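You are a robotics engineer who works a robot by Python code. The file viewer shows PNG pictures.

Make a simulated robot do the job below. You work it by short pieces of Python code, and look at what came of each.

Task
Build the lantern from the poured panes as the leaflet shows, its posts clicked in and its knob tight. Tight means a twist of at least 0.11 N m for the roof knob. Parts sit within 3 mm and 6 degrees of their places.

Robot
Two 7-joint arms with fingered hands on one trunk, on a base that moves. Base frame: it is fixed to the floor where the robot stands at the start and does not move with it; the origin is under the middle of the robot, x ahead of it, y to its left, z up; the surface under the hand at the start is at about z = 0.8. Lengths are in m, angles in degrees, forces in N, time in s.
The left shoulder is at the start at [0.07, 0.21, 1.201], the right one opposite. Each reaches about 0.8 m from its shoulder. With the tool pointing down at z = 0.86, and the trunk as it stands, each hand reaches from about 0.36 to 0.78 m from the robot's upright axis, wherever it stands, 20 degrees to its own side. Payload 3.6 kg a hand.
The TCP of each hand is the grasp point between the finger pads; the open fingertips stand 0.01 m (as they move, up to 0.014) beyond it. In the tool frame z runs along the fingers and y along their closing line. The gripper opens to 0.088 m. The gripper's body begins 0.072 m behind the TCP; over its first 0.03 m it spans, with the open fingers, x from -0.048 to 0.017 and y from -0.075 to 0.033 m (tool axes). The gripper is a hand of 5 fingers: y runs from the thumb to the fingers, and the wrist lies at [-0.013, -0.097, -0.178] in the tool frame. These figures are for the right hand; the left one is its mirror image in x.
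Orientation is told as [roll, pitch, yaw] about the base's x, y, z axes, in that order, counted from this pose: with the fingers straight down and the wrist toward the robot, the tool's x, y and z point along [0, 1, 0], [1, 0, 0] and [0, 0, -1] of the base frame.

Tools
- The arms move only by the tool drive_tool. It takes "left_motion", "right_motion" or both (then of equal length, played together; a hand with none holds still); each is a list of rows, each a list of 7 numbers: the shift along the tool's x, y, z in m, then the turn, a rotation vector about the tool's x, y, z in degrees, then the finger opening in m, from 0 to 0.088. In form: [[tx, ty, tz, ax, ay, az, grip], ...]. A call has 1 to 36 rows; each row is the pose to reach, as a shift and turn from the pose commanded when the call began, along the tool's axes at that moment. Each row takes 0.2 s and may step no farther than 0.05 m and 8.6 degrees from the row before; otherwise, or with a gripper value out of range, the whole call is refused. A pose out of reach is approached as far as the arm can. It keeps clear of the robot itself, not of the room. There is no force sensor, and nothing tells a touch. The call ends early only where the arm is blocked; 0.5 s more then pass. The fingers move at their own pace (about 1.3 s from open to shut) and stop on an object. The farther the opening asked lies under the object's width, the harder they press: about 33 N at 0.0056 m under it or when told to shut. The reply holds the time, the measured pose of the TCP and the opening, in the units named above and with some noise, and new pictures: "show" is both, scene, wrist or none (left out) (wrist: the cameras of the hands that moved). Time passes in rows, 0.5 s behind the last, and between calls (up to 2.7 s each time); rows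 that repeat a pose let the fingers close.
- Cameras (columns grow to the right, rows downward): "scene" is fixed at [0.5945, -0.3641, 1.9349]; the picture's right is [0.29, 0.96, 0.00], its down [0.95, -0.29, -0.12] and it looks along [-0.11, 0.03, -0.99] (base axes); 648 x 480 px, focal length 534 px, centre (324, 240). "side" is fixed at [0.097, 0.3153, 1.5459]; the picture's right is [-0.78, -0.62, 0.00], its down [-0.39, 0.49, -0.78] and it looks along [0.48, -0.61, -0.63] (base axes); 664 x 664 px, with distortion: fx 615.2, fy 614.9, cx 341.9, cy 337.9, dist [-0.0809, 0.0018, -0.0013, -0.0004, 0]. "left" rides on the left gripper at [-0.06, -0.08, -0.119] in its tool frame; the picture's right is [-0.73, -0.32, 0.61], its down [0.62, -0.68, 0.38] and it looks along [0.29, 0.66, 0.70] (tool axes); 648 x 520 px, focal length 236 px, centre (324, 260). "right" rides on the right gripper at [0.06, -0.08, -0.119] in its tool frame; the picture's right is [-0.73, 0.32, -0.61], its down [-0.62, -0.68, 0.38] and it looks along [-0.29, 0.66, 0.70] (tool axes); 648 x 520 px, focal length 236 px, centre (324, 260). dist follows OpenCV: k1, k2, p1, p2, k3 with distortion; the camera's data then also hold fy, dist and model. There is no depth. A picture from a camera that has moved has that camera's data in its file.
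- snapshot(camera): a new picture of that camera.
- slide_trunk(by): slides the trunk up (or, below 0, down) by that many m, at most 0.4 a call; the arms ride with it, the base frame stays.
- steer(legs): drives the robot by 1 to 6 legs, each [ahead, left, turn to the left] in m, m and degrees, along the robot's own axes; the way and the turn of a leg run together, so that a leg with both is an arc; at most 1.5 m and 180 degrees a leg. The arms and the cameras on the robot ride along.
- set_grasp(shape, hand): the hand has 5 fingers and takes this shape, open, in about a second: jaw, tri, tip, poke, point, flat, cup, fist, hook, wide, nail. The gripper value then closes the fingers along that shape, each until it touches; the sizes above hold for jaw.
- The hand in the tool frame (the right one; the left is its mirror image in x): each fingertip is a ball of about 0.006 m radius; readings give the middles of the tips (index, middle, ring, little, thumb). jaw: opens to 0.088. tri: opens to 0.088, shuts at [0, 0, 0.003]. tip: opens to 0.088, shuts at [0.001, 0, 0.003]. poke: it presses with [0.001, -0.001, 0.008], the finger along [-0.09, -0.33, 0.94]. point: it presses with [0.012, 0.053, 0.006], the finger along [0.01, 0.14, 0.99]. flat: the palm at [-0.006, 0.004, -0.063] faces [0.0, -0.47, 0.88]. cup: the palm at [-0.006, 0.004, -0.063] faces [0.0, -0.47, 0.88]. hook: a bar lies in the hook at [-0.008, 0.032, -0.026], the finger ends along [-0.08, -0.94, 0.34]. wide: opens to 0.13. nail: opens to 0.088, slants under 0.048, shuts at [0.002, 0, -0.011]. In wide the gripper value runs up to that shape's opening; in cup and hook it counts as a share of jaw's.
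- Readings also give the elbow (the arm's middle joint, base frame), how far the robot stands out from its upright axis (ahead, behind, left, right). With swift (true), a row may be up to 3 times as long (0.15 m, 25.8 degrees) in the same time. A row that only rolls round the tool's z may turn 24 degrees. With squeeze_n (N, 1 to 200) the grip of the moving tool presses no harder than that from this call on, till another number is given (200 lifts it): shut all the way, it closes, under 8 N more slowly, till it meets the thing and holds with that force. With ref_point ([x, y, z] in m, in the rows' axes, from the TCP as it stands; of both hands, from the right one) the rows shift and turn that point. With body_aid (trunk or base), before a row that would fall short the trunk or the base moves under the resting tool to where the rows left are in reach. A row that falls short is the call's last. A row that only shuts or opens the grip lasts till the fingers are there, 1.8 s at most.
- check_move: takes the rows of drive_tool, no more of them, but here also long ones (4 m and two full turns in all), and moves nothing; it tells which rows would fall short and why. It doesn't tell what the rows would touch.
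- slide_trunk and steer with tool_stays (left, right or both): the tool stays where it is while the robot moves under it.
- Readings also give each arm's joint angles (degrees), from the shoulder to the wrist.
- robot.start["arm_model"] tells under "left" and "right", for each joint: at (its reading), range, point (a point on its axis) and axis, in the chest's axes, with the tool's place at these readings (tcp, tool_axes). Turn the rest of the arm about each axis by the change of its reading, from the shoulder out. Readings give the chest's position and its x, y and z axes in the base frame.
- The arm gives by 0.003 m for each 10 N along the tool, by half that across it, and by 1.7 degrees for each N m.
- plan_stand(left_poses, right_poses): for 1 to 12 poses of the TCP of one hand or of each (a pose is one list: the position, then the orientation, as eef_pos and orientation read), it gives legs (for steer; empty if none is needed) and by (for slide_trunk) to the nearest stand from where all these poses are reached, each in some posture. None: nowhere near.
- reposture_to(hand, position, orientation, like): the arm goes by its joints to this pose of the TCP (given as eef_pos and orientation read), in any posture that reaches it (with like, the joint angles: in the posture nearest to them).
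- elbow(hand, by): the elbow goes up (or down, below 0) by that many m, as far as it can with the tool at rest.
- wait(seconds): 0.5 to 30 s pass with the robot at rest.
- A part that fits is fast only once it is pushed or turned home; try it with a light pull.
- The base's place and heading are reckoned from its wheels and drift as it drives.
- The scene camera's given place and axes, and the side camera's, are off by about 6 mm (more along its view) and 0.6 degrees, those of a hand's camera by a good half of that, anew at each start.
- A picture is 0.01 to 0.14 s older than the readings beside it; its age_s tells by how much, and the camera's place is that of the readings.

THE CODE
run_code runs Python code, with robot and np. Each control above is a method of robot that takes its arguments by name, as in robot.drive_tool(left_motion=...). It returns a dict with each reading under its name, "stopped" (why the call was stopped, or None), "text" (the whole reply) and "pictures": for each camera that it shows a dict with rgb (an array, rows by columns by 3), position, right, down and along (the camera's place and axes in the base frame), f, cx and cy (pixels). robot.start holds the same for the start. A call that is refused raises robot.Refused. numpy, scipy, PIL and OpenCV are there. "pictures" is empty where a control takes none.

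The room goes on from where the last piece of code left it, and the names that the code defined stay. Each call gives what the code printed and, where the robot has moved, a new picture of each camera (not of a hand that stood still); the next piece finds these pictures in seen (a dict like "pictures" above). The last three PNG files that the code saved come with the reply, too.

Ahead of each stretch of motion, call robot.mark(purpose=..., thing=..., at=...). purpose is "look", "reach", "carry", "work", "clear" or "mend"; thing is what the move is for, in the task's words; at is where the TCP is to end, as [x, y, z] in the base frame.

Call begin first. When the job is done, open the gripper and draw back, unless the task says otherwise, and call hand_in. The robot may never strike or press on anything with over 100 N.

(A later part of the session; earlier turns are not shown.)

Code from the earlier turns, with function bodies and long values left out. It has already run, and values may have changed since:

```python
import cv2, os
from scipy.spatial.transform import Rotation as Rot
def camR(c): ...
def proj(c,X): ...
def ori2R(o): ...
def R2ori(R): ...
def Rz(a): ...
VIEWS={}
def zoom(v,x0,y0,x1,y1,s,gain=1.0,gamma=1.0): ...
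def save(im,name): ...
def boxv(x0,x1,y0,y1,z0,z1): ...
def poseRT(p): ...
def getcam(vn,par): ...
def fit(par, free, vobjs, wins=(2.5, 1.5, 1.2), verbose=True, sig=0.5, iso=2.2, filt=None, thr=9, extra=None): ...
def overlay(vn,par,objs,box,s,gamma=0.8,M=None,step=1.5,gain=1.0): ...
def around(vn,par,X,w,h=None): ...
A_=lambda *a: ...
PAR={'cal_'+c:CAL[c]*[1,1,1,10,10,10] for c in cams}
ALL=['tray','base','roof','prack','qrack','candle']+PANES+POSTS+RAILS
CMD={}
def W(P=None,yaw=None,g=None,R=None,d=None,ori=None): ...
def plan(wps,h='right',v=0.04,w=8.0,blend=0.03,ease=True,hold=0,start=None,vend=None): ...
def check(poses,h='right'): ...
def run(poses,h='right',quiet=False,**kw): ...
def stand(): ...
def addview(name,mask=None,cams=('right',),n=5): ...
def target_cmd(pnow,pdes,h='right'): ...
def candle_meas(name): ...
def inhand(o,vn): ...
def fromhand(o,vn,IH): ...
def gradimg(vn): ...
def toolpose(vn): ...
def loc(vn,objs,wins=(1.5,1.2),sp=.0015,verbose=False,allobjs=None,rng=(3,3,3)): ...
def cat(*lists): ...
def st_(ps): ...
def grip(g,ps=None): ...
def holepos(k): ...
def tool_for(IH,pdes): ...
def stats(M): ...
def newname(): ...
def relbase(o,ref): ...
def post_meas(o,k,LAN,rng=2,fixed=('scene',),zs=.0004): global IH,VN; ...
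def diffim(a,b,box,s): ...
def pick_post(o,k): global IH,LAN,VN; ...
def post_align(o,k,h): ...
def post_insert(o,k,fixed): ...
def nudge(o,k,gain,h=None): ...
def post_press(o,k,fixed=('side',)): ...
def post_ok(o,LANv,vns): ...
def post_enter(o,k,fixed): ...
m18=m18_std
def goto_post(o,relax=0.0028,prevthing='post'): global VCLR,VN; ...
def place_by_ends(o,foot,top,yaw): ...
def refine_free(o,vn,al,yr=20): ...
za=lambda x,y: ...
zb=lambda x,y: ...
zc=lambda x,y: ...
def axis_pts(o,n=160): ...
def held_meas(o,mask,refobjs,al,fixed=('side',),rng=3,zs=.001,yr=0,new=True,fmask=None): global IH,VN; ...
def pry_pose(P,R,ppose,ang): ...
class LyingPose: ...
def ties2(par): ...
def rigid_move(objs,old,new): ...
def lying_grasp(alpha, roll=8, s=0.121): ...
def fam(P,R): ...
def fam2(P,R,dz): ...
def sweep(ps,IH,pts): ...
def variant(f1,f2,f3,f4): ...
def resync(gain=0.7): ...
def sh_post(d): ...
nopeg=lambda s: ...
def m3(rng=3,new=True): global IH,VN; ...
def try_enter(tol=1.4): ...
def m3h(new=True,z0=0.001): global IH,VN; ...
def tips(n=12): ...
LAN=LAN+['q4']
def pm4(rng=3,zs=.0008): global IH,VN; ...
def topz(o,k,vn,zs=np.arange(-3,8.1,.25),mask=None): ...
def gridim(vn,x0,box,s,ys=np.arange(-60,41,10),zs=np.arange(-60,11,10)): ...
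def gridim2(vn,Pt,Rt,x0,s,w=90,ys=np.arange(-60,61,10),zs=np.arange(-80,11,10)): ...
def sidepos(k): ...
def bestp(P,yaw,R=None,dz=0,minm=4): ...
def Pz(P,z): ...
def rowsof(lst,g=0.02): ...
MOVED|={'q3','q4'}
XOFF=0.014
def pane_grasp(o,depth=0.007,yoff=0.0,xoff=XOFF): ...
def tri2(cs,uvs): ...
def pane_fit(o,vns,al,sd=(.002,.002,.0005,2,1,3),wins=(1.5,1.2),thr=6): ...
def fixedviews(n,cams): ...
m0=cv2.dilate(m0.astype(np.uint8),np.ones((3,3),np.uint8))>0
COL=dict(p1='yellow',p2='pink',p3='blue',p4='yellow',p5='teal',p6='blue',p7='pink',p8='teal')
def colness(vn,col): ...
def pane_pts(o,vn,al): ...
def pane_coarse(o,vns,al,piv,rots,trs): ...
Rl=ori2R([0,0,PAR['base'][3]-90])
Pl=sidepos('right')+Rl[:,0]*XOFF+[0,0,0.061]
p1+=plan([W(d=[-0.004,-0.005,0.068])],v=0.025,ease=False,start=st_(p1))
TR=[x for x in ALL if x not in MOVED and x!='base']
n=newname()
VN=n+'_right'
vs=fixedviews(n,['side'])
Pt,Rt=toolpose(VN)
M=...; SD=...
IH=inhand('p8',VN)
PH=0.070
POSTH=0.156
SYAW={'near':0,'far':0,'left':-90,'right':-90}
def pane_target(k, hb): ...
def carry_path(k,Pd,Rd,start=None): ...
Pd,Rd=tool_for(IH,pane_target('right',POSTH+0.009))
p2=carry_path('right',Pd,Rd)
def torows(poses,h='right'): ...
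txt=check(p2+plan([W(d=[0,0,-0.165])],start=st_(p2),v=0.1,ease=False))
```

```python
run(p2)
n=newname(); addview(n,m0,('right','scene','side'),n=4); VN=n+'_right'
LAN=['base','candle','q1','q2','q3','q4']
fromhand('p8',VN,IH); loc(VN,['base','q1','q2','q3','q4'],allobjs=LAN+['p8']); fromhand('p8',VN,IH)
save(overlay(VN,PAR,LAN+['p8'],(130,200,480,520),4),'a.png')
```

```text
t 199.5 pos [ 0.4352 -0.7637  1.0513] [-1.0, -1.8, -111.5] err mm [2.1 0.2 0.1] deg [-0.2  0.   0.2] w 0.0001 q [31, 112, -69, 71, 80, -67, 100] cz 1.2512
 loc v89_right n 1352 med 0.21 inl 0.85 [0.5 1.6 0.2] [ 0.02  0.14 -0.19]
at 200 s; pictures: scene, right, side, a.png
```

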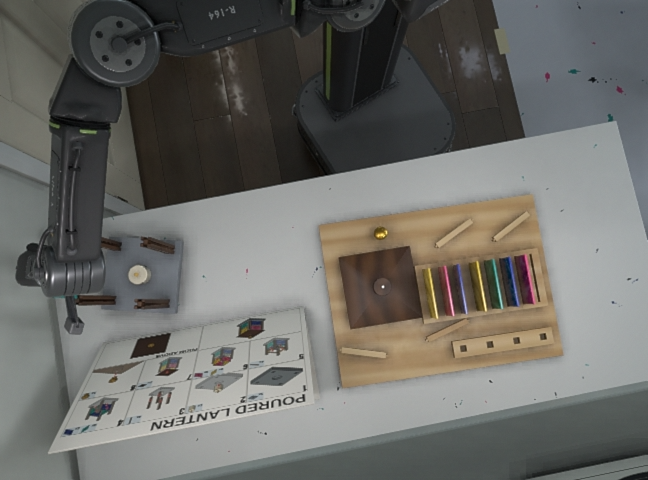

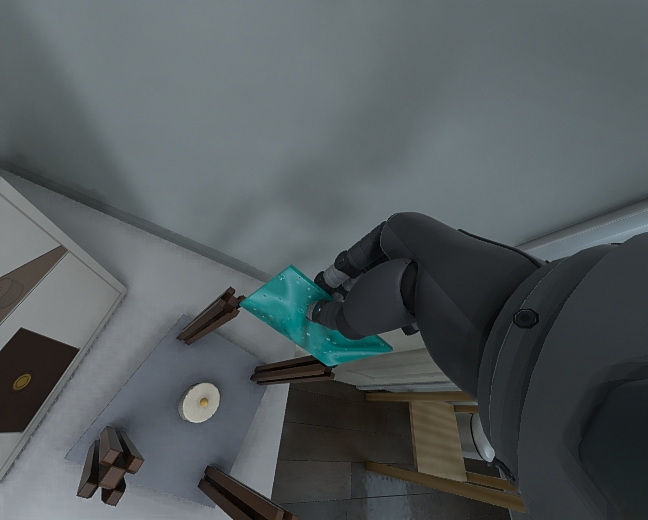

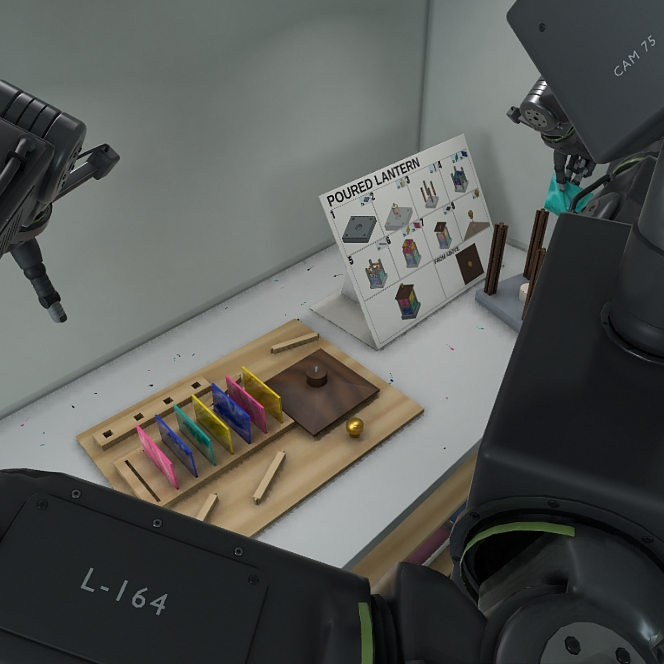

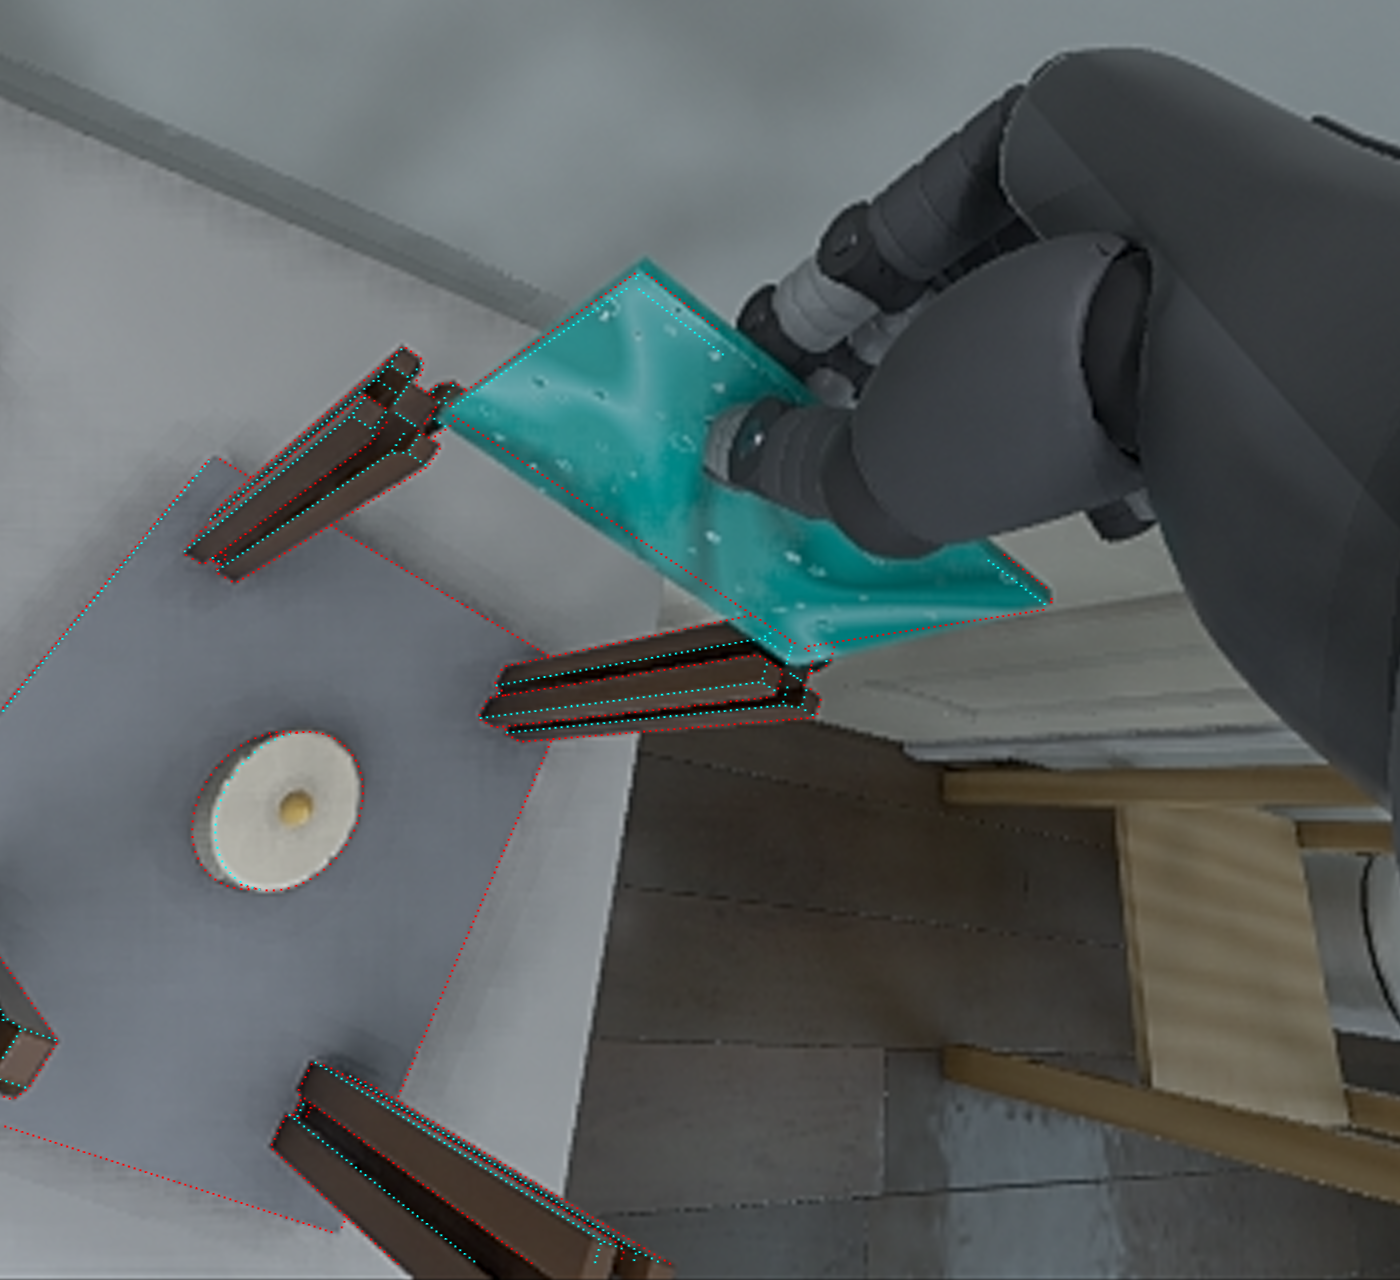

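```python
POSTS=['q1','q2','q3','q4']; QK=dict(q1='fr',q2='fl',q3='nr',q4='nl')
for q in POSTS: PAR[q]=A_(*holepos(QK[q]),PAR['base'][3],0,0); PAR[q][2]+=0.0003
free={q:(range(6),PAR[q].copy(),[.0004,.0004,.002,1,.5,.5]) for q in POSTS}
vobj={'v73_right':(['base','q1','q2','q3'],['base','candle','q1','q2','q3']),'v74_right':(['base','q1','q2','q3'],['base','candle','q1','q2','q3']),'v85_right':(['base']+POSTS,LAN),VN:(['base']+POSTS,LAN+['p8'])}
for x in vobj: free['v_'+x]=(range(6),np.zeros(6),[.0015]*3+[.025]*3)
M,SD=fit(PAR,free,vobj,wins=(1.5,1.2,1.2),verbose=False,thr=6); print(stats(M))
for q in POSTS: print(q,relbase(q,holepos(QK[q])),np.round(SD[q][:3]*1000,2))
def pane_rel(o,k):
    # lower corners and top middle of the pane in the side's frame: (across, along, over the base) mm
    Rs=Rz(PAR['base'][3]+SYAW[k]); Rp,tp=poseRT(PAR[o]); s=sidepos(k); hw=PAR['d_pane'][0]
    f=lambda x:Rs.T@(tp+Rp@A_(*x)-s)*1000
    a,b_,t=f((0,hw,-PH)),f((0,-hw,-PH)),f((0,0,0)); Rr=Rs.T@Rp
    return dict(ca=a[0],cb=b_[0],along=(a[1]+b_[1])/2,za=a[2],zb=b_[2],topx=t[0],topy=t[1],tilt=np.degrees(Rr[0,2]),roll=np.degrees(Rr[1,2]))
def pane_meas(o,k,al,new=True,big=False,cams=('right',),mask=None):
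    global VN,IH,PR
    if new:
        n=newname(); addview(n,m0 if mask is None else mask,cams,n=4); VN=n+'_right'
    fromhand(o,VN,IH); loc(VN,['base']+POSTS,allobjs=al+[o]); fromhand(o,VN,IH); Pt,Rt=toolpose(VN)
    if big: pane_coarse(o,[VN],al+[o],Pt,((4,1),(6,.75),(4,1)),((1,1),(0,1),(0,1)))
    else: pane_coarse(o,[VN],al+[o],Pt,((2,.67),(3,.6),(2,.67)),((1,1),(0,1),(1.5,1.5)))
    pane_coarse(o,[VN],al+[o],Pt,((.5,.5),(.6,.3),(.5,.5)),((.6,.6),(.6,.6),(.6,.6)))
    M,SD=fit(PAR,{o:(range(6),None,[.001,.001,.001,2,2,3])},{VN:([o],al+[o])},wins=(1.3,1.2),verbose=False,thr=6)
    IH=inhand(o,VN); PR=pane_rel(o,k)
    print('  ',' '.join('%s %.1f'%kv for kv in PR.items()),'| inhand',np.round(IH[1]*1000,1),stats(M),'tool-cmd',np.round((Pt-CMD['right']['P'])*1000,1))
pane_meas('p8','right',LAN,new=False,big=True)
save(overlay(VN,PAR,LAN+['p8'],(190,240,410,400),6),'a.png')
```

```text
{'v73_right': (2091, 0.12, 0.9), 'v74_right': (2107, 0.14, 0.91), 'v85_right': (1367, 0.13, 0.94), 'v89_right': (1470, 0.17, 0.87)}
q1 (array([-0.15, -0.08,  0.46]), 'yaw -1.3', 'lean(top toward x,y)', array([-0.04,  0.  ])) [0.08 0.11 0.12]
q2 (array([ 0.05, -0.08,  0.34]), 'yaw 0.5', 'lean(top toward x,y)', array([-0.05, -0.01])) [0.1  0.1  0.09]
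q3 (array([-0.14,  0.01,  0.46]), 'yaw -0.4', 'lean(top toward x,y)', array([-0.03,  0.03])) [0.04 0.09 0.09]
q4 (array([-0.04,  0.09,  0.45]), 'yaw -0.1', 'lean(top toward x,y)', array([ 0.  , -0.03])) [0.12 0.12 0.17]
 loc v89_right n 1420 med 0.16 inl 0.88 [1.4 2.1 0.5] [ 0.08 -0.02 -0.16]
   ca -2.2 cb -3.7 along 1.6 za 165.1 zb 164.5 topx 2.2 topy 1.1 tilt 4.2 roll -0.4 | inhand [-14.4   1.3  -7.5] {'v89_right': (209, 0.14, 0.91)} tool-cmd [ 0.7 -0.6 -0.1]
at 200 s; pictures: a.png
```

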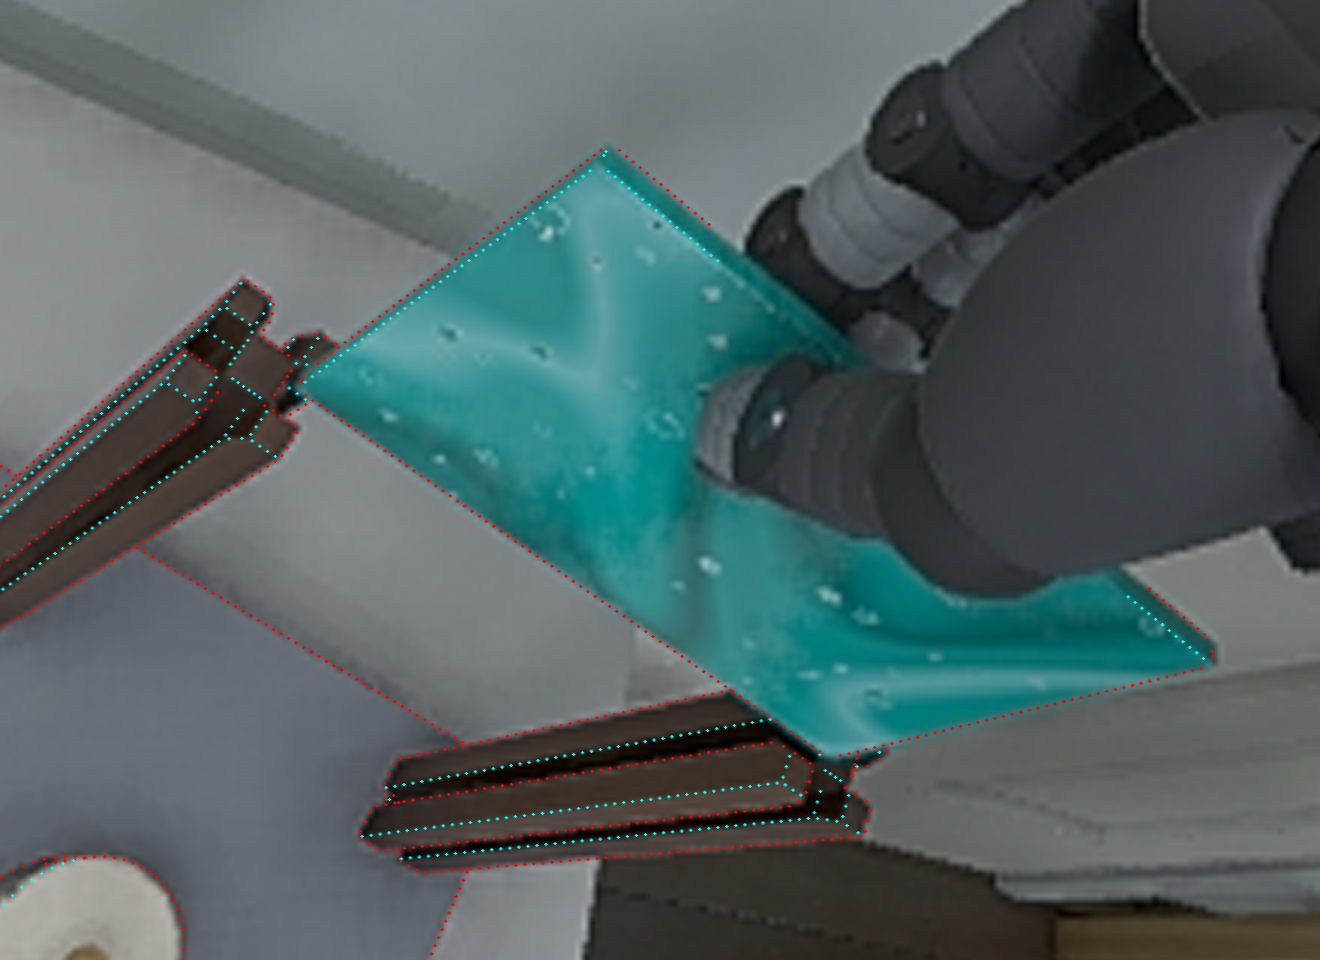

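```python
def pane_align(o,k,hb,gain=1.0,v=0.005):
    P,R=target_cmd(PAR[o],pane_target(k,hb)); return plan([W(P,R=R)],v=v,w=2.5,ease=False)
run(pane_align('p8','right',POSTH+0.003)); pane_meas('p8','right',LAN)
```

```text
t 200.4 pos [ 0.435  -0.7611  1.0453] [-1.3, -5.7, -110.9] err mm [ 2.3  0.7 -0.2] deg [ 0.1 -0.1 -0.1] w 0.0001 q [29, 112, -68, 74, 75, -67, 105] cz 1.2512
 loc v90_right n 1405 med 0.16 inl 0.87 [1.5 2.2 0.3] [ 0.08 -0.11 -0.09]
   ca -1.3 cb -1.9 along -0.0 za 159.7 zb 160.1 topx -0.9 topy 0.2 tilt 0.5 roll 0.2 | inhand [-14.4   1.2  -7.6] {'v90_right': (212, 0.13, 0.89)} tool-cmd [1.2 0.1 0.7]
at 200 s; pictures: scene, right, side
```

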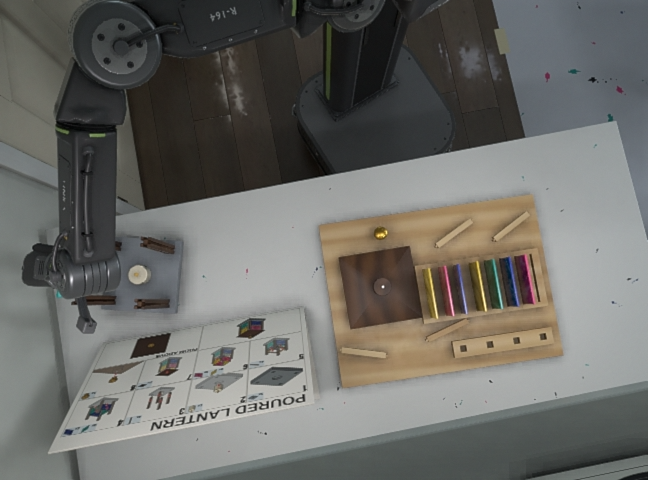

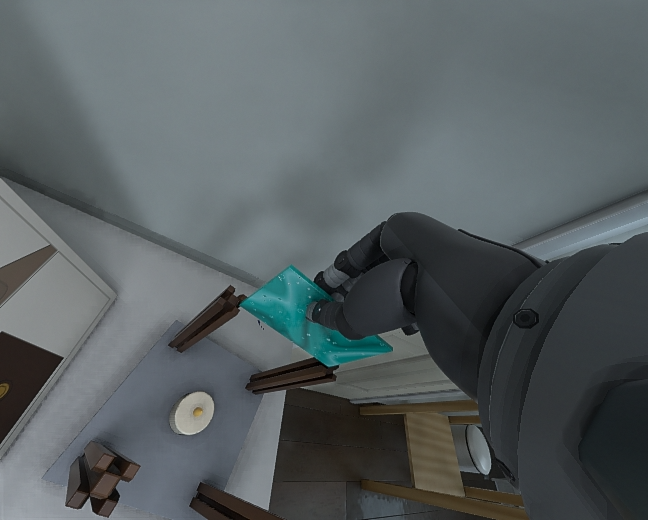

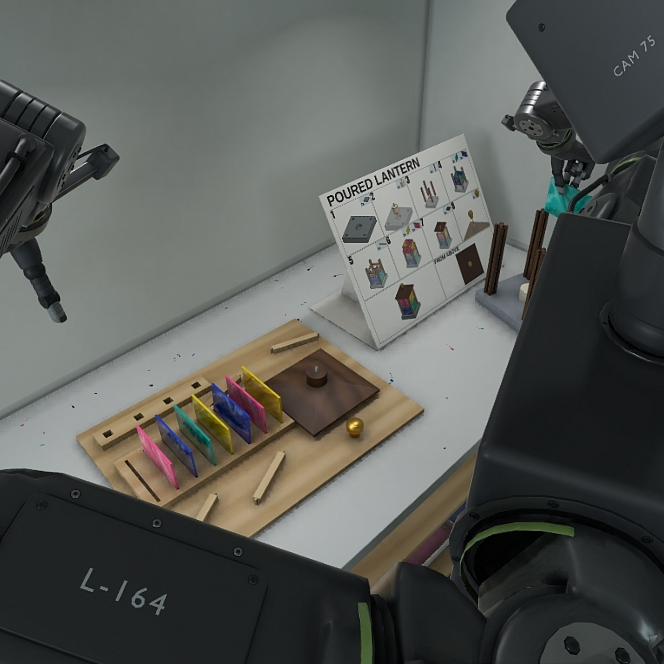

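```python
def drawbox(vn,vr,hx,hy,z0,z1,w=60,s=10):
    c=getcam(vr,PAR); V=boxv(-hx,hx,-hy,hy,z0,z1)@camR(c).T+c['position']; cc=getcam(vn,PAR); box=around(vn,PAR,c['position'],w)
    im=zoom(VIEWS[vn],*box,s,1.4,0.7).copy(); U=(proj(cc,V)-box[:2])*s
    for i in range(8):
        for j in range(i):
            if bin(i^j).count('1')==1: cv2.line(im,tuple(U[i].astype(int)),tuple(U[j].astype(int)),(255,0,0),1)
    u=(proj(cc,c['position'])[0]-box[:2])*s; cv2.circle(im,tuple(u.astype(int)),4,(0,255,0),-1); return im
for x in ('v86_scene','v89_scene','v89_side'): PAR['v_'+x]=PAR['v_v13_'+x.split('_')[1]].copy()
print(camR(getcam('v86_right',PAR)).T@getcam('v86_right',PAR)['along'])
save(np.hstack([drawbox(a,b_,.011,.011,-.023,0) for a,b_ in [('v86_side','v86_right'),('v86_scene','v86_right'),('v89_scene','v89_right')]]),'a.png')
```

```text
[0. 0. 1.]
at 200 s; pictures: a.png
```

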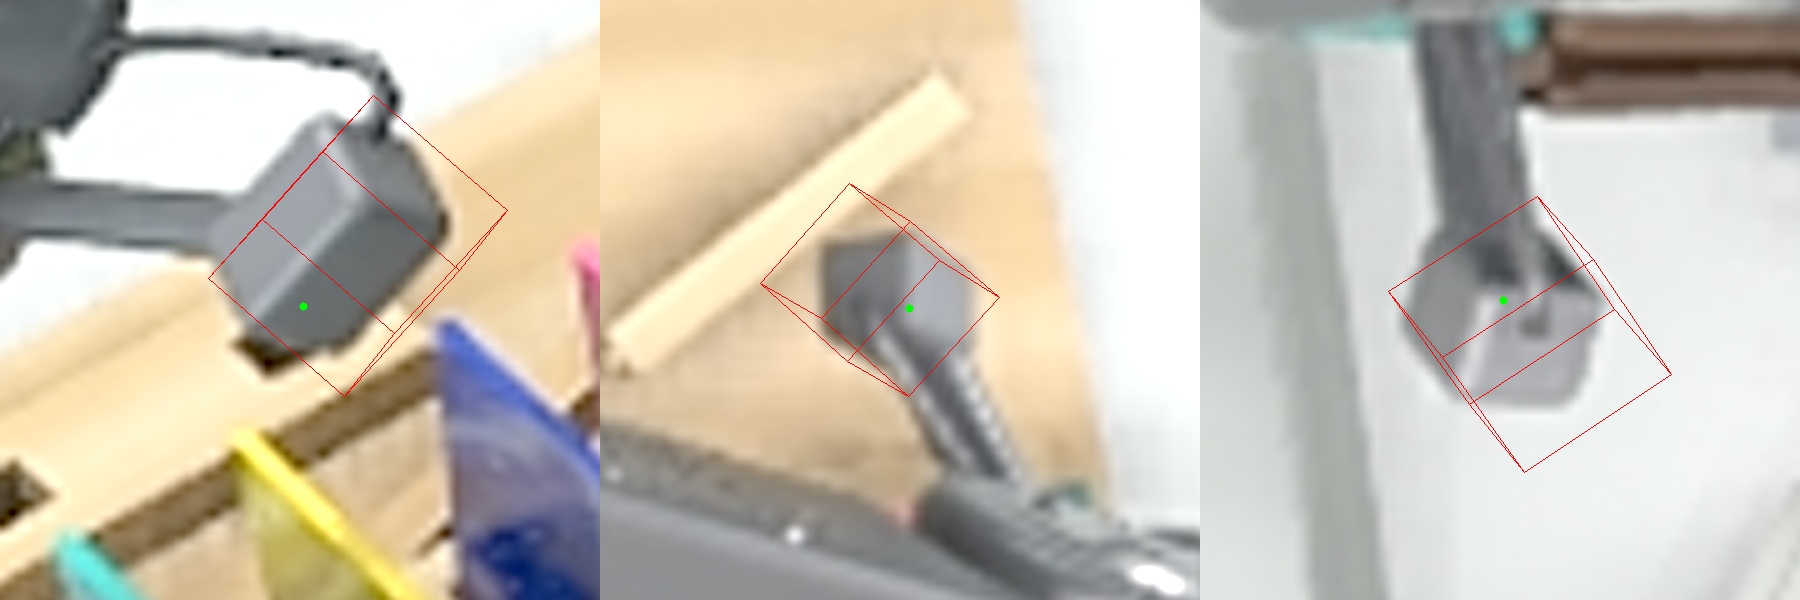

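```python
def pane_nudge(k,gain=0.8,top=False):
    Rs=Rz(PAR['base'][3]+SYAW[k])
    e=A_(PR['topx'],PR['topy'],0) if top else A_((PR['ca']+PR['cb'])/2,PR['along'],0)
    return -Rs@e*1e-3*gain
d=pane_nudge('right')
ps=plan([W(d=d+[0,0,-0.002])],v=0.004,ease=False); ps+=plan([W(d=[0,0,-0.011])],v=0.003,ease=False,start=st_(ps))
run(ps); pane_meas('p8','right',LAN)
save(overlay(VN,PAR,LAN+['p8'],(190,240,410,400),6),'a.png')
```

```text
t 202.0 pos [ 0.4316 -0.763   1.0347] [-1.4, -5.7, -110.9] err mm [-0.7  0.   2.2] deg [ 0.2  0.  -0.1] w 0.0001 q [29, 112, -70, 74, 75, -66, 106] cz 1.2512
 loc v91_right n 1545 med 0.17 inl 0.86 [1.2 1.  0.7] [ 0.07 -0.07 -0.1 ]
   ca 0.6 cb 0.2 along -1.8 za 146.5 zb 146.8 topx 0.5 topy -1.6 tilt 0.1 roll 0.2 | inhand [-14.5   1.2  -7.1] {'v91_right': (194, 0.13, 0.88)} tool-cmd [-0.4  0.6  0.9]
at 202 s; pictures: scene, right, side, a.png
```

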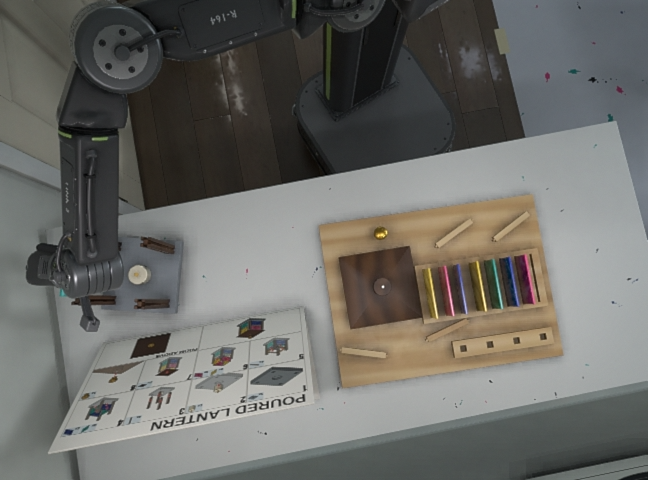

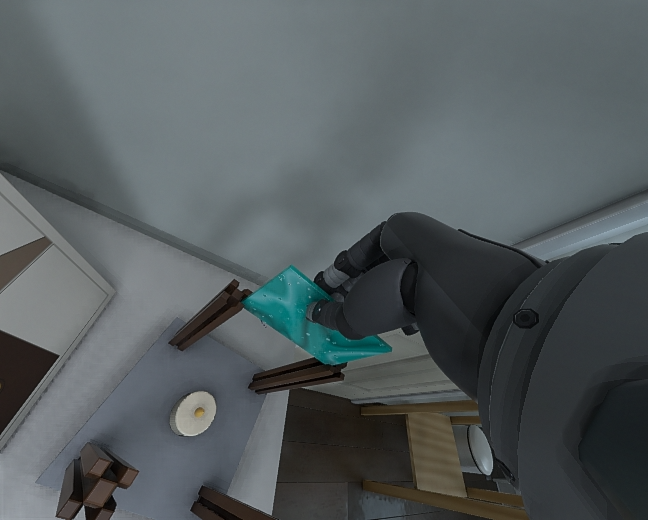

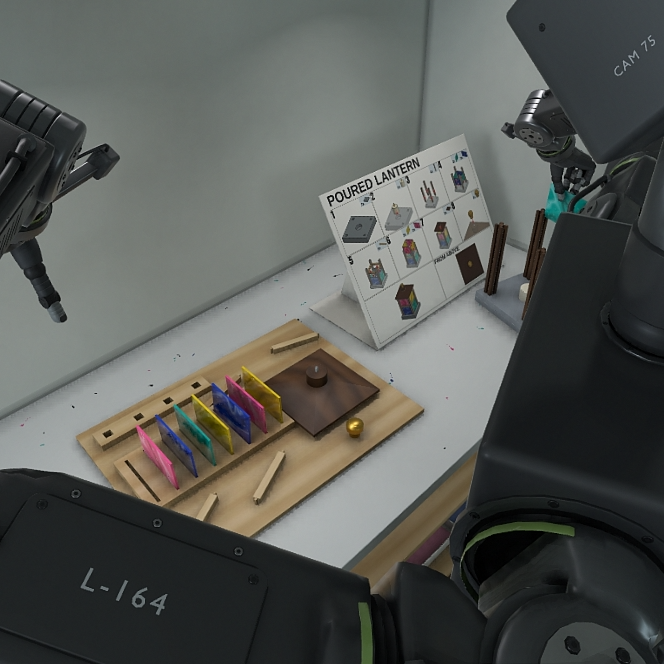

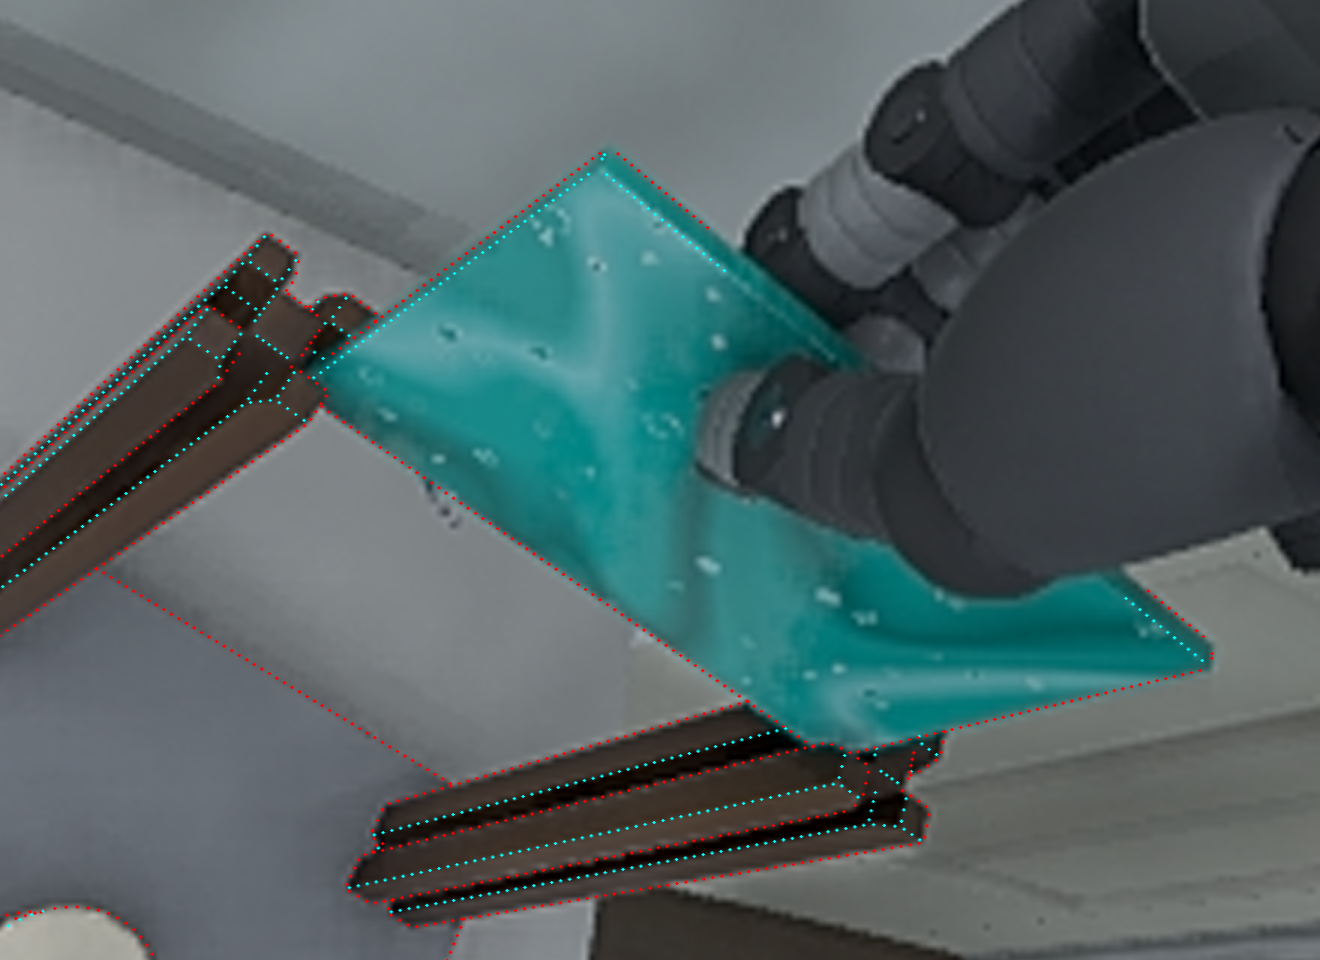

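```python
d=pane_nudge('right',0.7,top=True)
ps=plan([W(d=d+[0,0,-0.012]),W(d=[0,0,-0.075])],v=0.013,blend=0)
run(ps); pane_meas('p8','right',LAN)
save(overlay(VN,PAR,LAN+['p8'],(130,160,480,520),3),'a.png')
```

```text
t 204.4 pos [ 0.4344 -0.7624  0.9469] [-1.4, -5.7, -110.9] err mm [0.9 0.7 1.4] deg [ 0.2  0.  -0.1] w 0.0001 q [26, 102, -76, 68, 73, -58, 112] cz 1.2512
 loc v92_right n 1631 med 0.14 inl 0.89 [ 0.2  1.7 -1. ] [ 0.15 -0.16 -0.04]
   ca 1.5 cb 1.1 along -1.0 za 57.8 zb 58.6 topx 2.0 topy -0.5 tilt 0.6 roll 0.5 | inhand [-15.    2.7  -5.4] {'v92_right': (102, 0.13, 0.98)} tool-cmd [0.1 0.2 1. ]
at 204 s; pictures: scene, right, side, a.png
```

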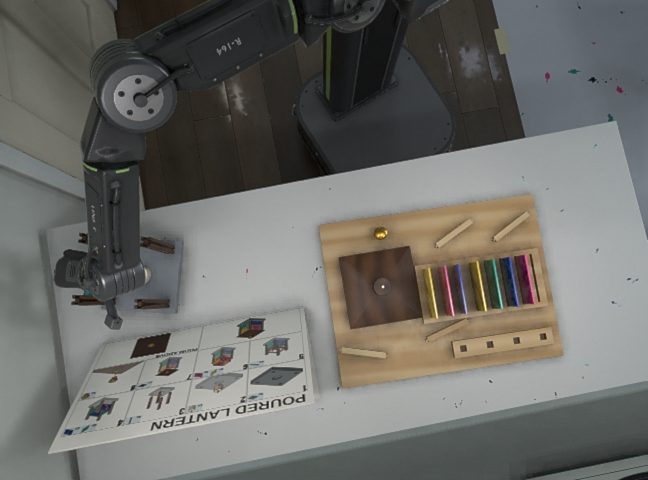

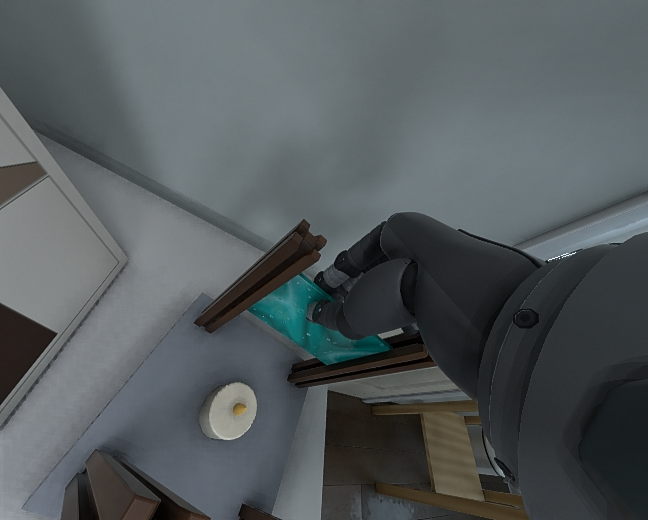

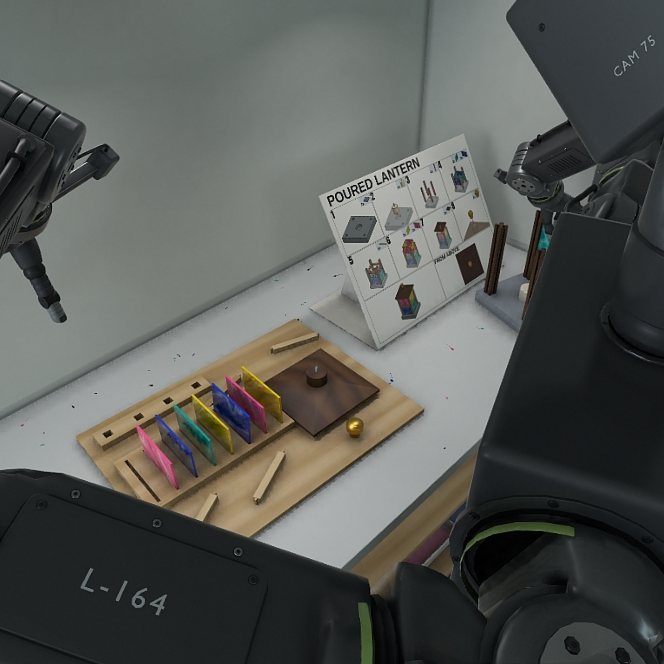

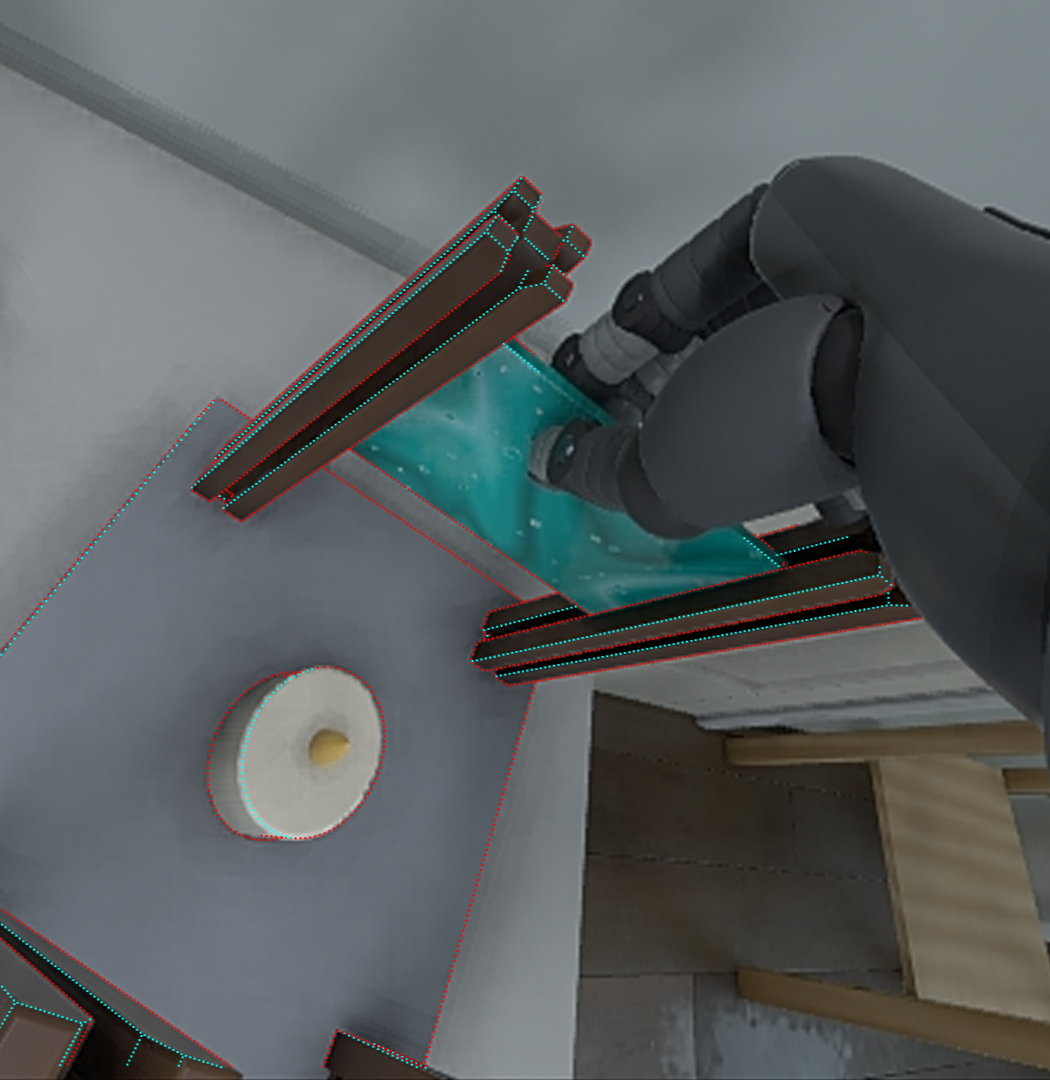

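```python
def pane_in(o,k,al,new=True,mask=None,zs=.002,rng=3,ref=None):
    # a pane that is in its grooves: only its height, roll and place along the side are free
    global VN,PR
    if new:
        n=newname(); addview(n,m0 if mask is None else mask,('right',),n=4); VN=n+'_right'
    if ref is None: fromhand(o,VN,IH)
    else: PAR[o]=pane_target(k,ref)
    loc(VN,['base']+POSTS,allobjs=al+[o])
    if ref is None: fromhand(o,VN,IH)
    e=pane_rel(o,k); hb=(e['za']+e['zb'])/2e3; PAR[o]=pane_target(k,hb); PAR[o][:3]+=Rz(PAR[o][3])@A_(0,np.clip(e['along'],-2,2)*1e-3,0)
    pane_coarse(o,[VN],al+[o],PAR[o][:3].copy(),((1,.5),(0,1),(0,1)),((0,1),(0,1),(rng,.5)))
    M,SD=fit(PAR,{o:(range(6),None,[.0003,.0003,zs,.3,2,.3])},{VN:([o],al+[o])},wins=(1.3,1.2),verbose=False,thr=6)
    PR=pane_rel(o,k); Pt=toolpose(VN)[0]
    print('  in',' '.join('%s %.1f'%kv for kv in PR.items()),'| by hand %.1f'%(hb*1e3),stats(M),'tool-cmd',np.round((Pt-CMD['right']['P'])*1000,1))
fromhand('p8','v91_right',IH); PAR['p8']=pane_target('right',0.1466); PAR['p8'][:3]+=Rz(PAR['p8'][3])@A_(0.0003,-0.0017,0); IH=inhand('p8','v91_right')
pane_in('p8','right',LAN,new=False)
hb=(PR['za']+PR['zb'])/2e3
ps=plan([W(d=[0,0,-(hb-0.004)])],v=0.013); ps+=plan([W(d=[0,0,-0.0048])],v=0.0025,ease=False,start=st_(ps))
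run(ps); pane_in('p8','right',LAN)
save(overlay(VN,PAR,LAN+['p8'],(130,160,480,520),3),'a.png')
```

```text
loc v92_right n 1631 med 0.14 inl 0.89 [ 0.2  1.7 -1. ] [ 0.15 -0.16 -0.04]
  in ca 0.1 cb 0.1 along 0.0 za 60.4 zb 60.4 topx 0.0 topy 0.1 tilt -0.1 roll 0.0 | by hand 59.7 {'v92_right': (105, 0.12, 0.95)} tool-cmd [0.1 0.2 1. ]
t 206.3 pos [ 0.4351 -0.7628  0.885 ] [-1.4, -5.7, -110.9] err mm [1.6 0.3 0.7] deg [ 0.2  0.  -0.1] w 0.0001 q [24, 93, -78, 59, 72, -54, 115] cz 1.2513
 loc v93_right n 1531 med 0.15 inl 0.85 [0.5 1.2 0.4] [ 0.09 -0.04 -0.12]
  in ca 0.0 cb -0.0 along 0.1 za -0.4 zb -0.5 topx 0.0 topy 0.1 tilt 0.0 roll -0.0 | by hand -1.4 {'v93_right': (38, 0.12, 0.95)} tool-cmd [0.  0.2 1.1]
at 206 s; pictures: scene, right, side, a.png
```

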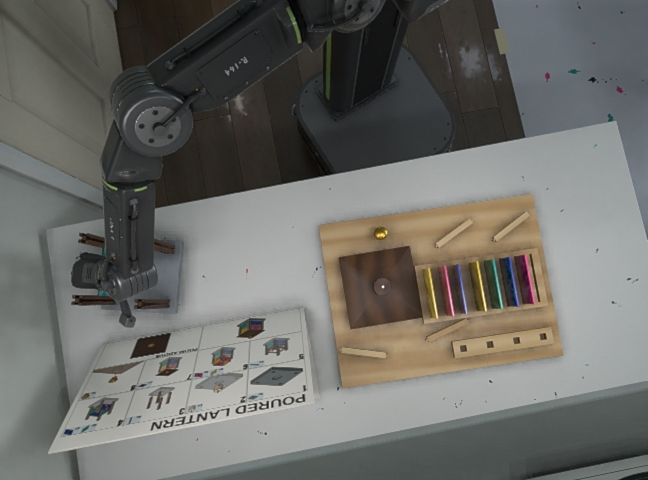

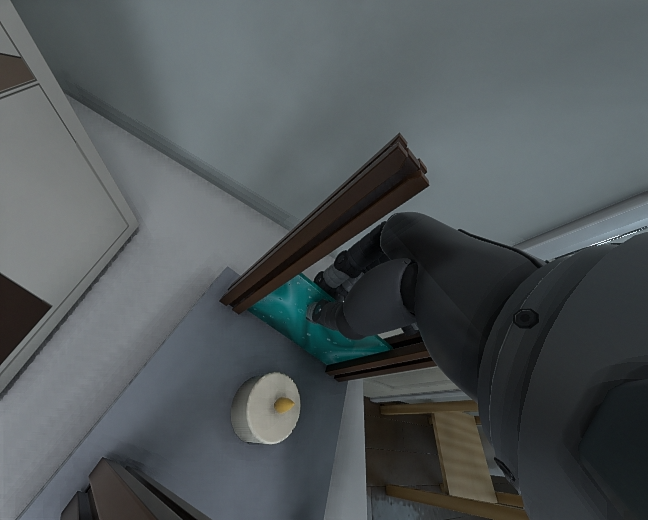

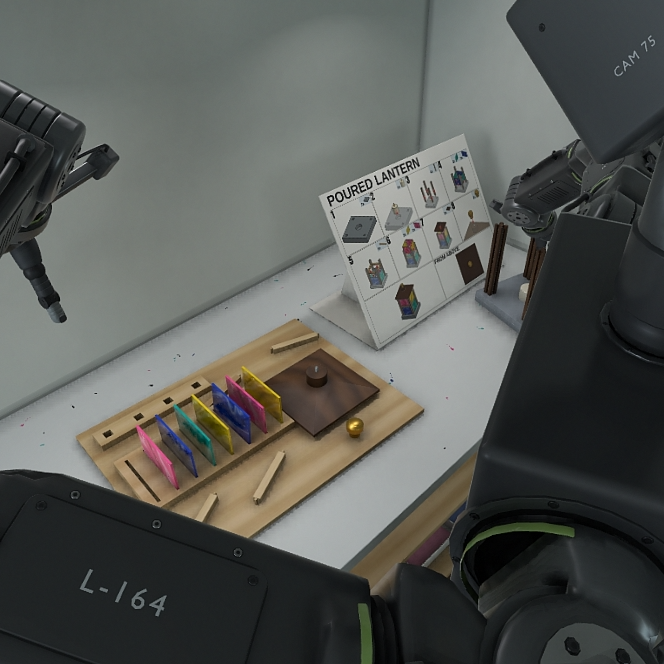

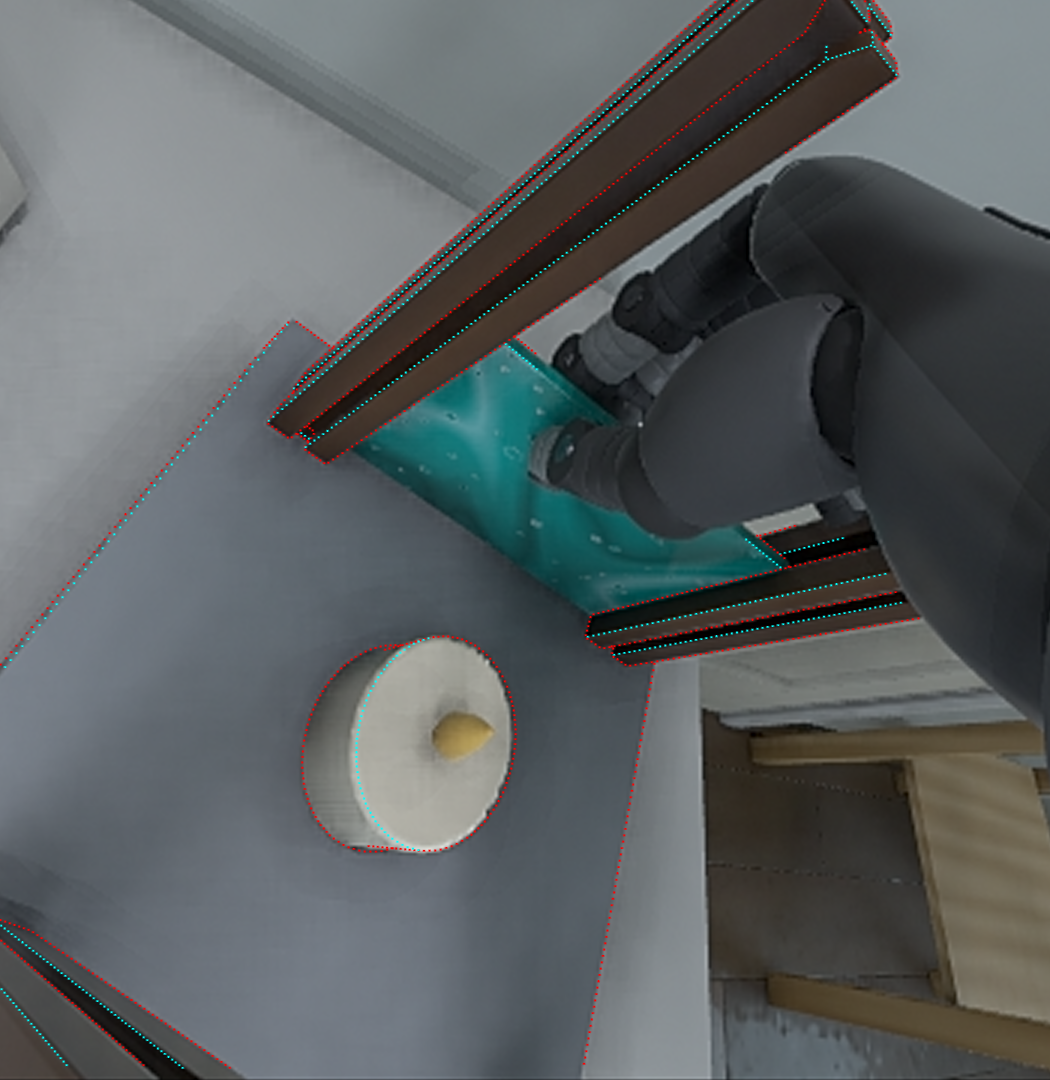

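```python
def pane_grasp(o,depth=0.009,yoff=0.0,xoff=XOFF,pitch=-2.0):
    Rp,tp=poseRT(PAR[o]); R0_=ori2R([0,0,PAR[o][3]])
    return tp-Rp[:,2]*depth+R0_[:,0]*xoff+R0_[:,1]*yoff,ori2R([0,pitch,PAR[o][3]])
def leave_path(k,Ph,Rh,gopen,g,zup=1.004,via=None):
    c=CMD['right']['P']; p1=grip(gopen)
    top=A_(c[0],c[1],max(zup,c[2]+0.03))
    p1+=plan([W(top)],v=0.03,start=st_(p1),ease=False) if top[2]-c[2]<0.06 else plan([W(c+[0,0,0.015]),W(top)],v=0.03,start=st_(p1),ease=False,blend=0)
    yh=R2ori(Rh)[2]
    if k in('left','right'): y0=-110; wp=[W(top+[0.02,0.05,0.022],-98),W([0.50,-0.52,1.03],y0+(yh-y0)*0.27),W([0.56,-0.34,1.0],y0+(yh-y0)*0.55,g)]
    else: y0=-20; wp=[W(top+[0.02,0.05,0.018],-15),W([0.50,-0.50,1.02],y0+(yh-y0)*0.25),W([0.56,-0.34,0.99],y0+(yh-y0)*0.55,g)]
    if via is not None: wp=wp[:2]+via
    wp+=[W(Ph+[-0.008,-0.03,0.028],R=Rh,g=g),W(Ph,R=Rh)]
    return p1,plan(wp,start=st_(p1),blend=0.025)
def goto_pane(o,k,prev,g,yoff):
    global VN,TR
    Pg,Rg=pane_grasp(o,yoff=yoff)
    p1,p2=leave_path(k,Pg+[0,0,0.024],Rg,0.016,g)
    txt=check(p1[-1:]+p2+plan([W(Pg)],start=st_(p2))); print(len(p1),len(p2),txt.split('\n')[0]); assert txt.startswith('every')
    robot.mark(purpose='clear',thing=prev,at=list(p1[-1][0])); run(p1)
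    n=newname(); addview(n,m18,('right',),n=4); VN=n+'_right'
    return p2,Pg
def hover_pane(o,p2,Pg):
    global VN,TR
    robot.mark(purpose='reach',thing=COL[o]+' pane',at=list(Pg)); run(p2)
    n=newname(); addview(n,m18,('right','side'),n=4); VN=n+'_right'; vs=fixedviews(n,['side'])
    TR=[x for x in ALL if x not in MOVED and x!='base']
    loc(VN,[x for x in TR if x!=o],allobjs=TR); old=PAR[o].copy(); Rp,tp=poseRT(old)
    pane_coarse(o,[VN],TR,tp-Rp[:,2]*PH,((0,1),(5,.4),(1,.5)),((0,1),(2,.5),(0,1)))
    M,SD=pane_fit(o,[VN],TR,sd=(.001,.001,.0003,1,.3,2),wins=(1.2,1.2)); print(' ',o,np.round(PAR[o],4),'shift',np.round((PAR[o]-old)[:3]*1000,1),stats(M),'tool-cmd',np.round((toolpose(VN)[0]-CMD['right']['P'])*1000,1))
    save(np.hstack([overlay(VN,PAR,TR,(200,190,440,410),4),overlay(vs[0],PAR,TR,around(vs[0],PAR,CMD['right']['P'],110),8)]),'a.png')
PAR['p8']=pane_target('right',0); LAN=LAN+['p8']
p2,Pg=goto_pane('p6','right','teal pane',0.011,-0.0005)
loc(VN,['base']+POSTS,allobjs=LAN); save(overlay(VN,PAR,LAN,(130,160,480,520),3),'b.png')
```

```text
5 27 every row is in reach
t 208.8 pos [ 0.4345 -0.7654  1.0046] [-1.4, -5.7, -110.9] err mm [ 1.  -2.3  0.6] deg [ 0.2  0.  -0.1] w 0.017 q [27, 108, -72, 72, 75, -63, 108] cz 1.2512
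 loc v94_right n 1316 med 0.14 inl 0.91 [ 0.7  1.8 -0.5] [ 0.06 -0.03 -0.1 ]
at 209 s; pictures: scene, right, side, b.png
```

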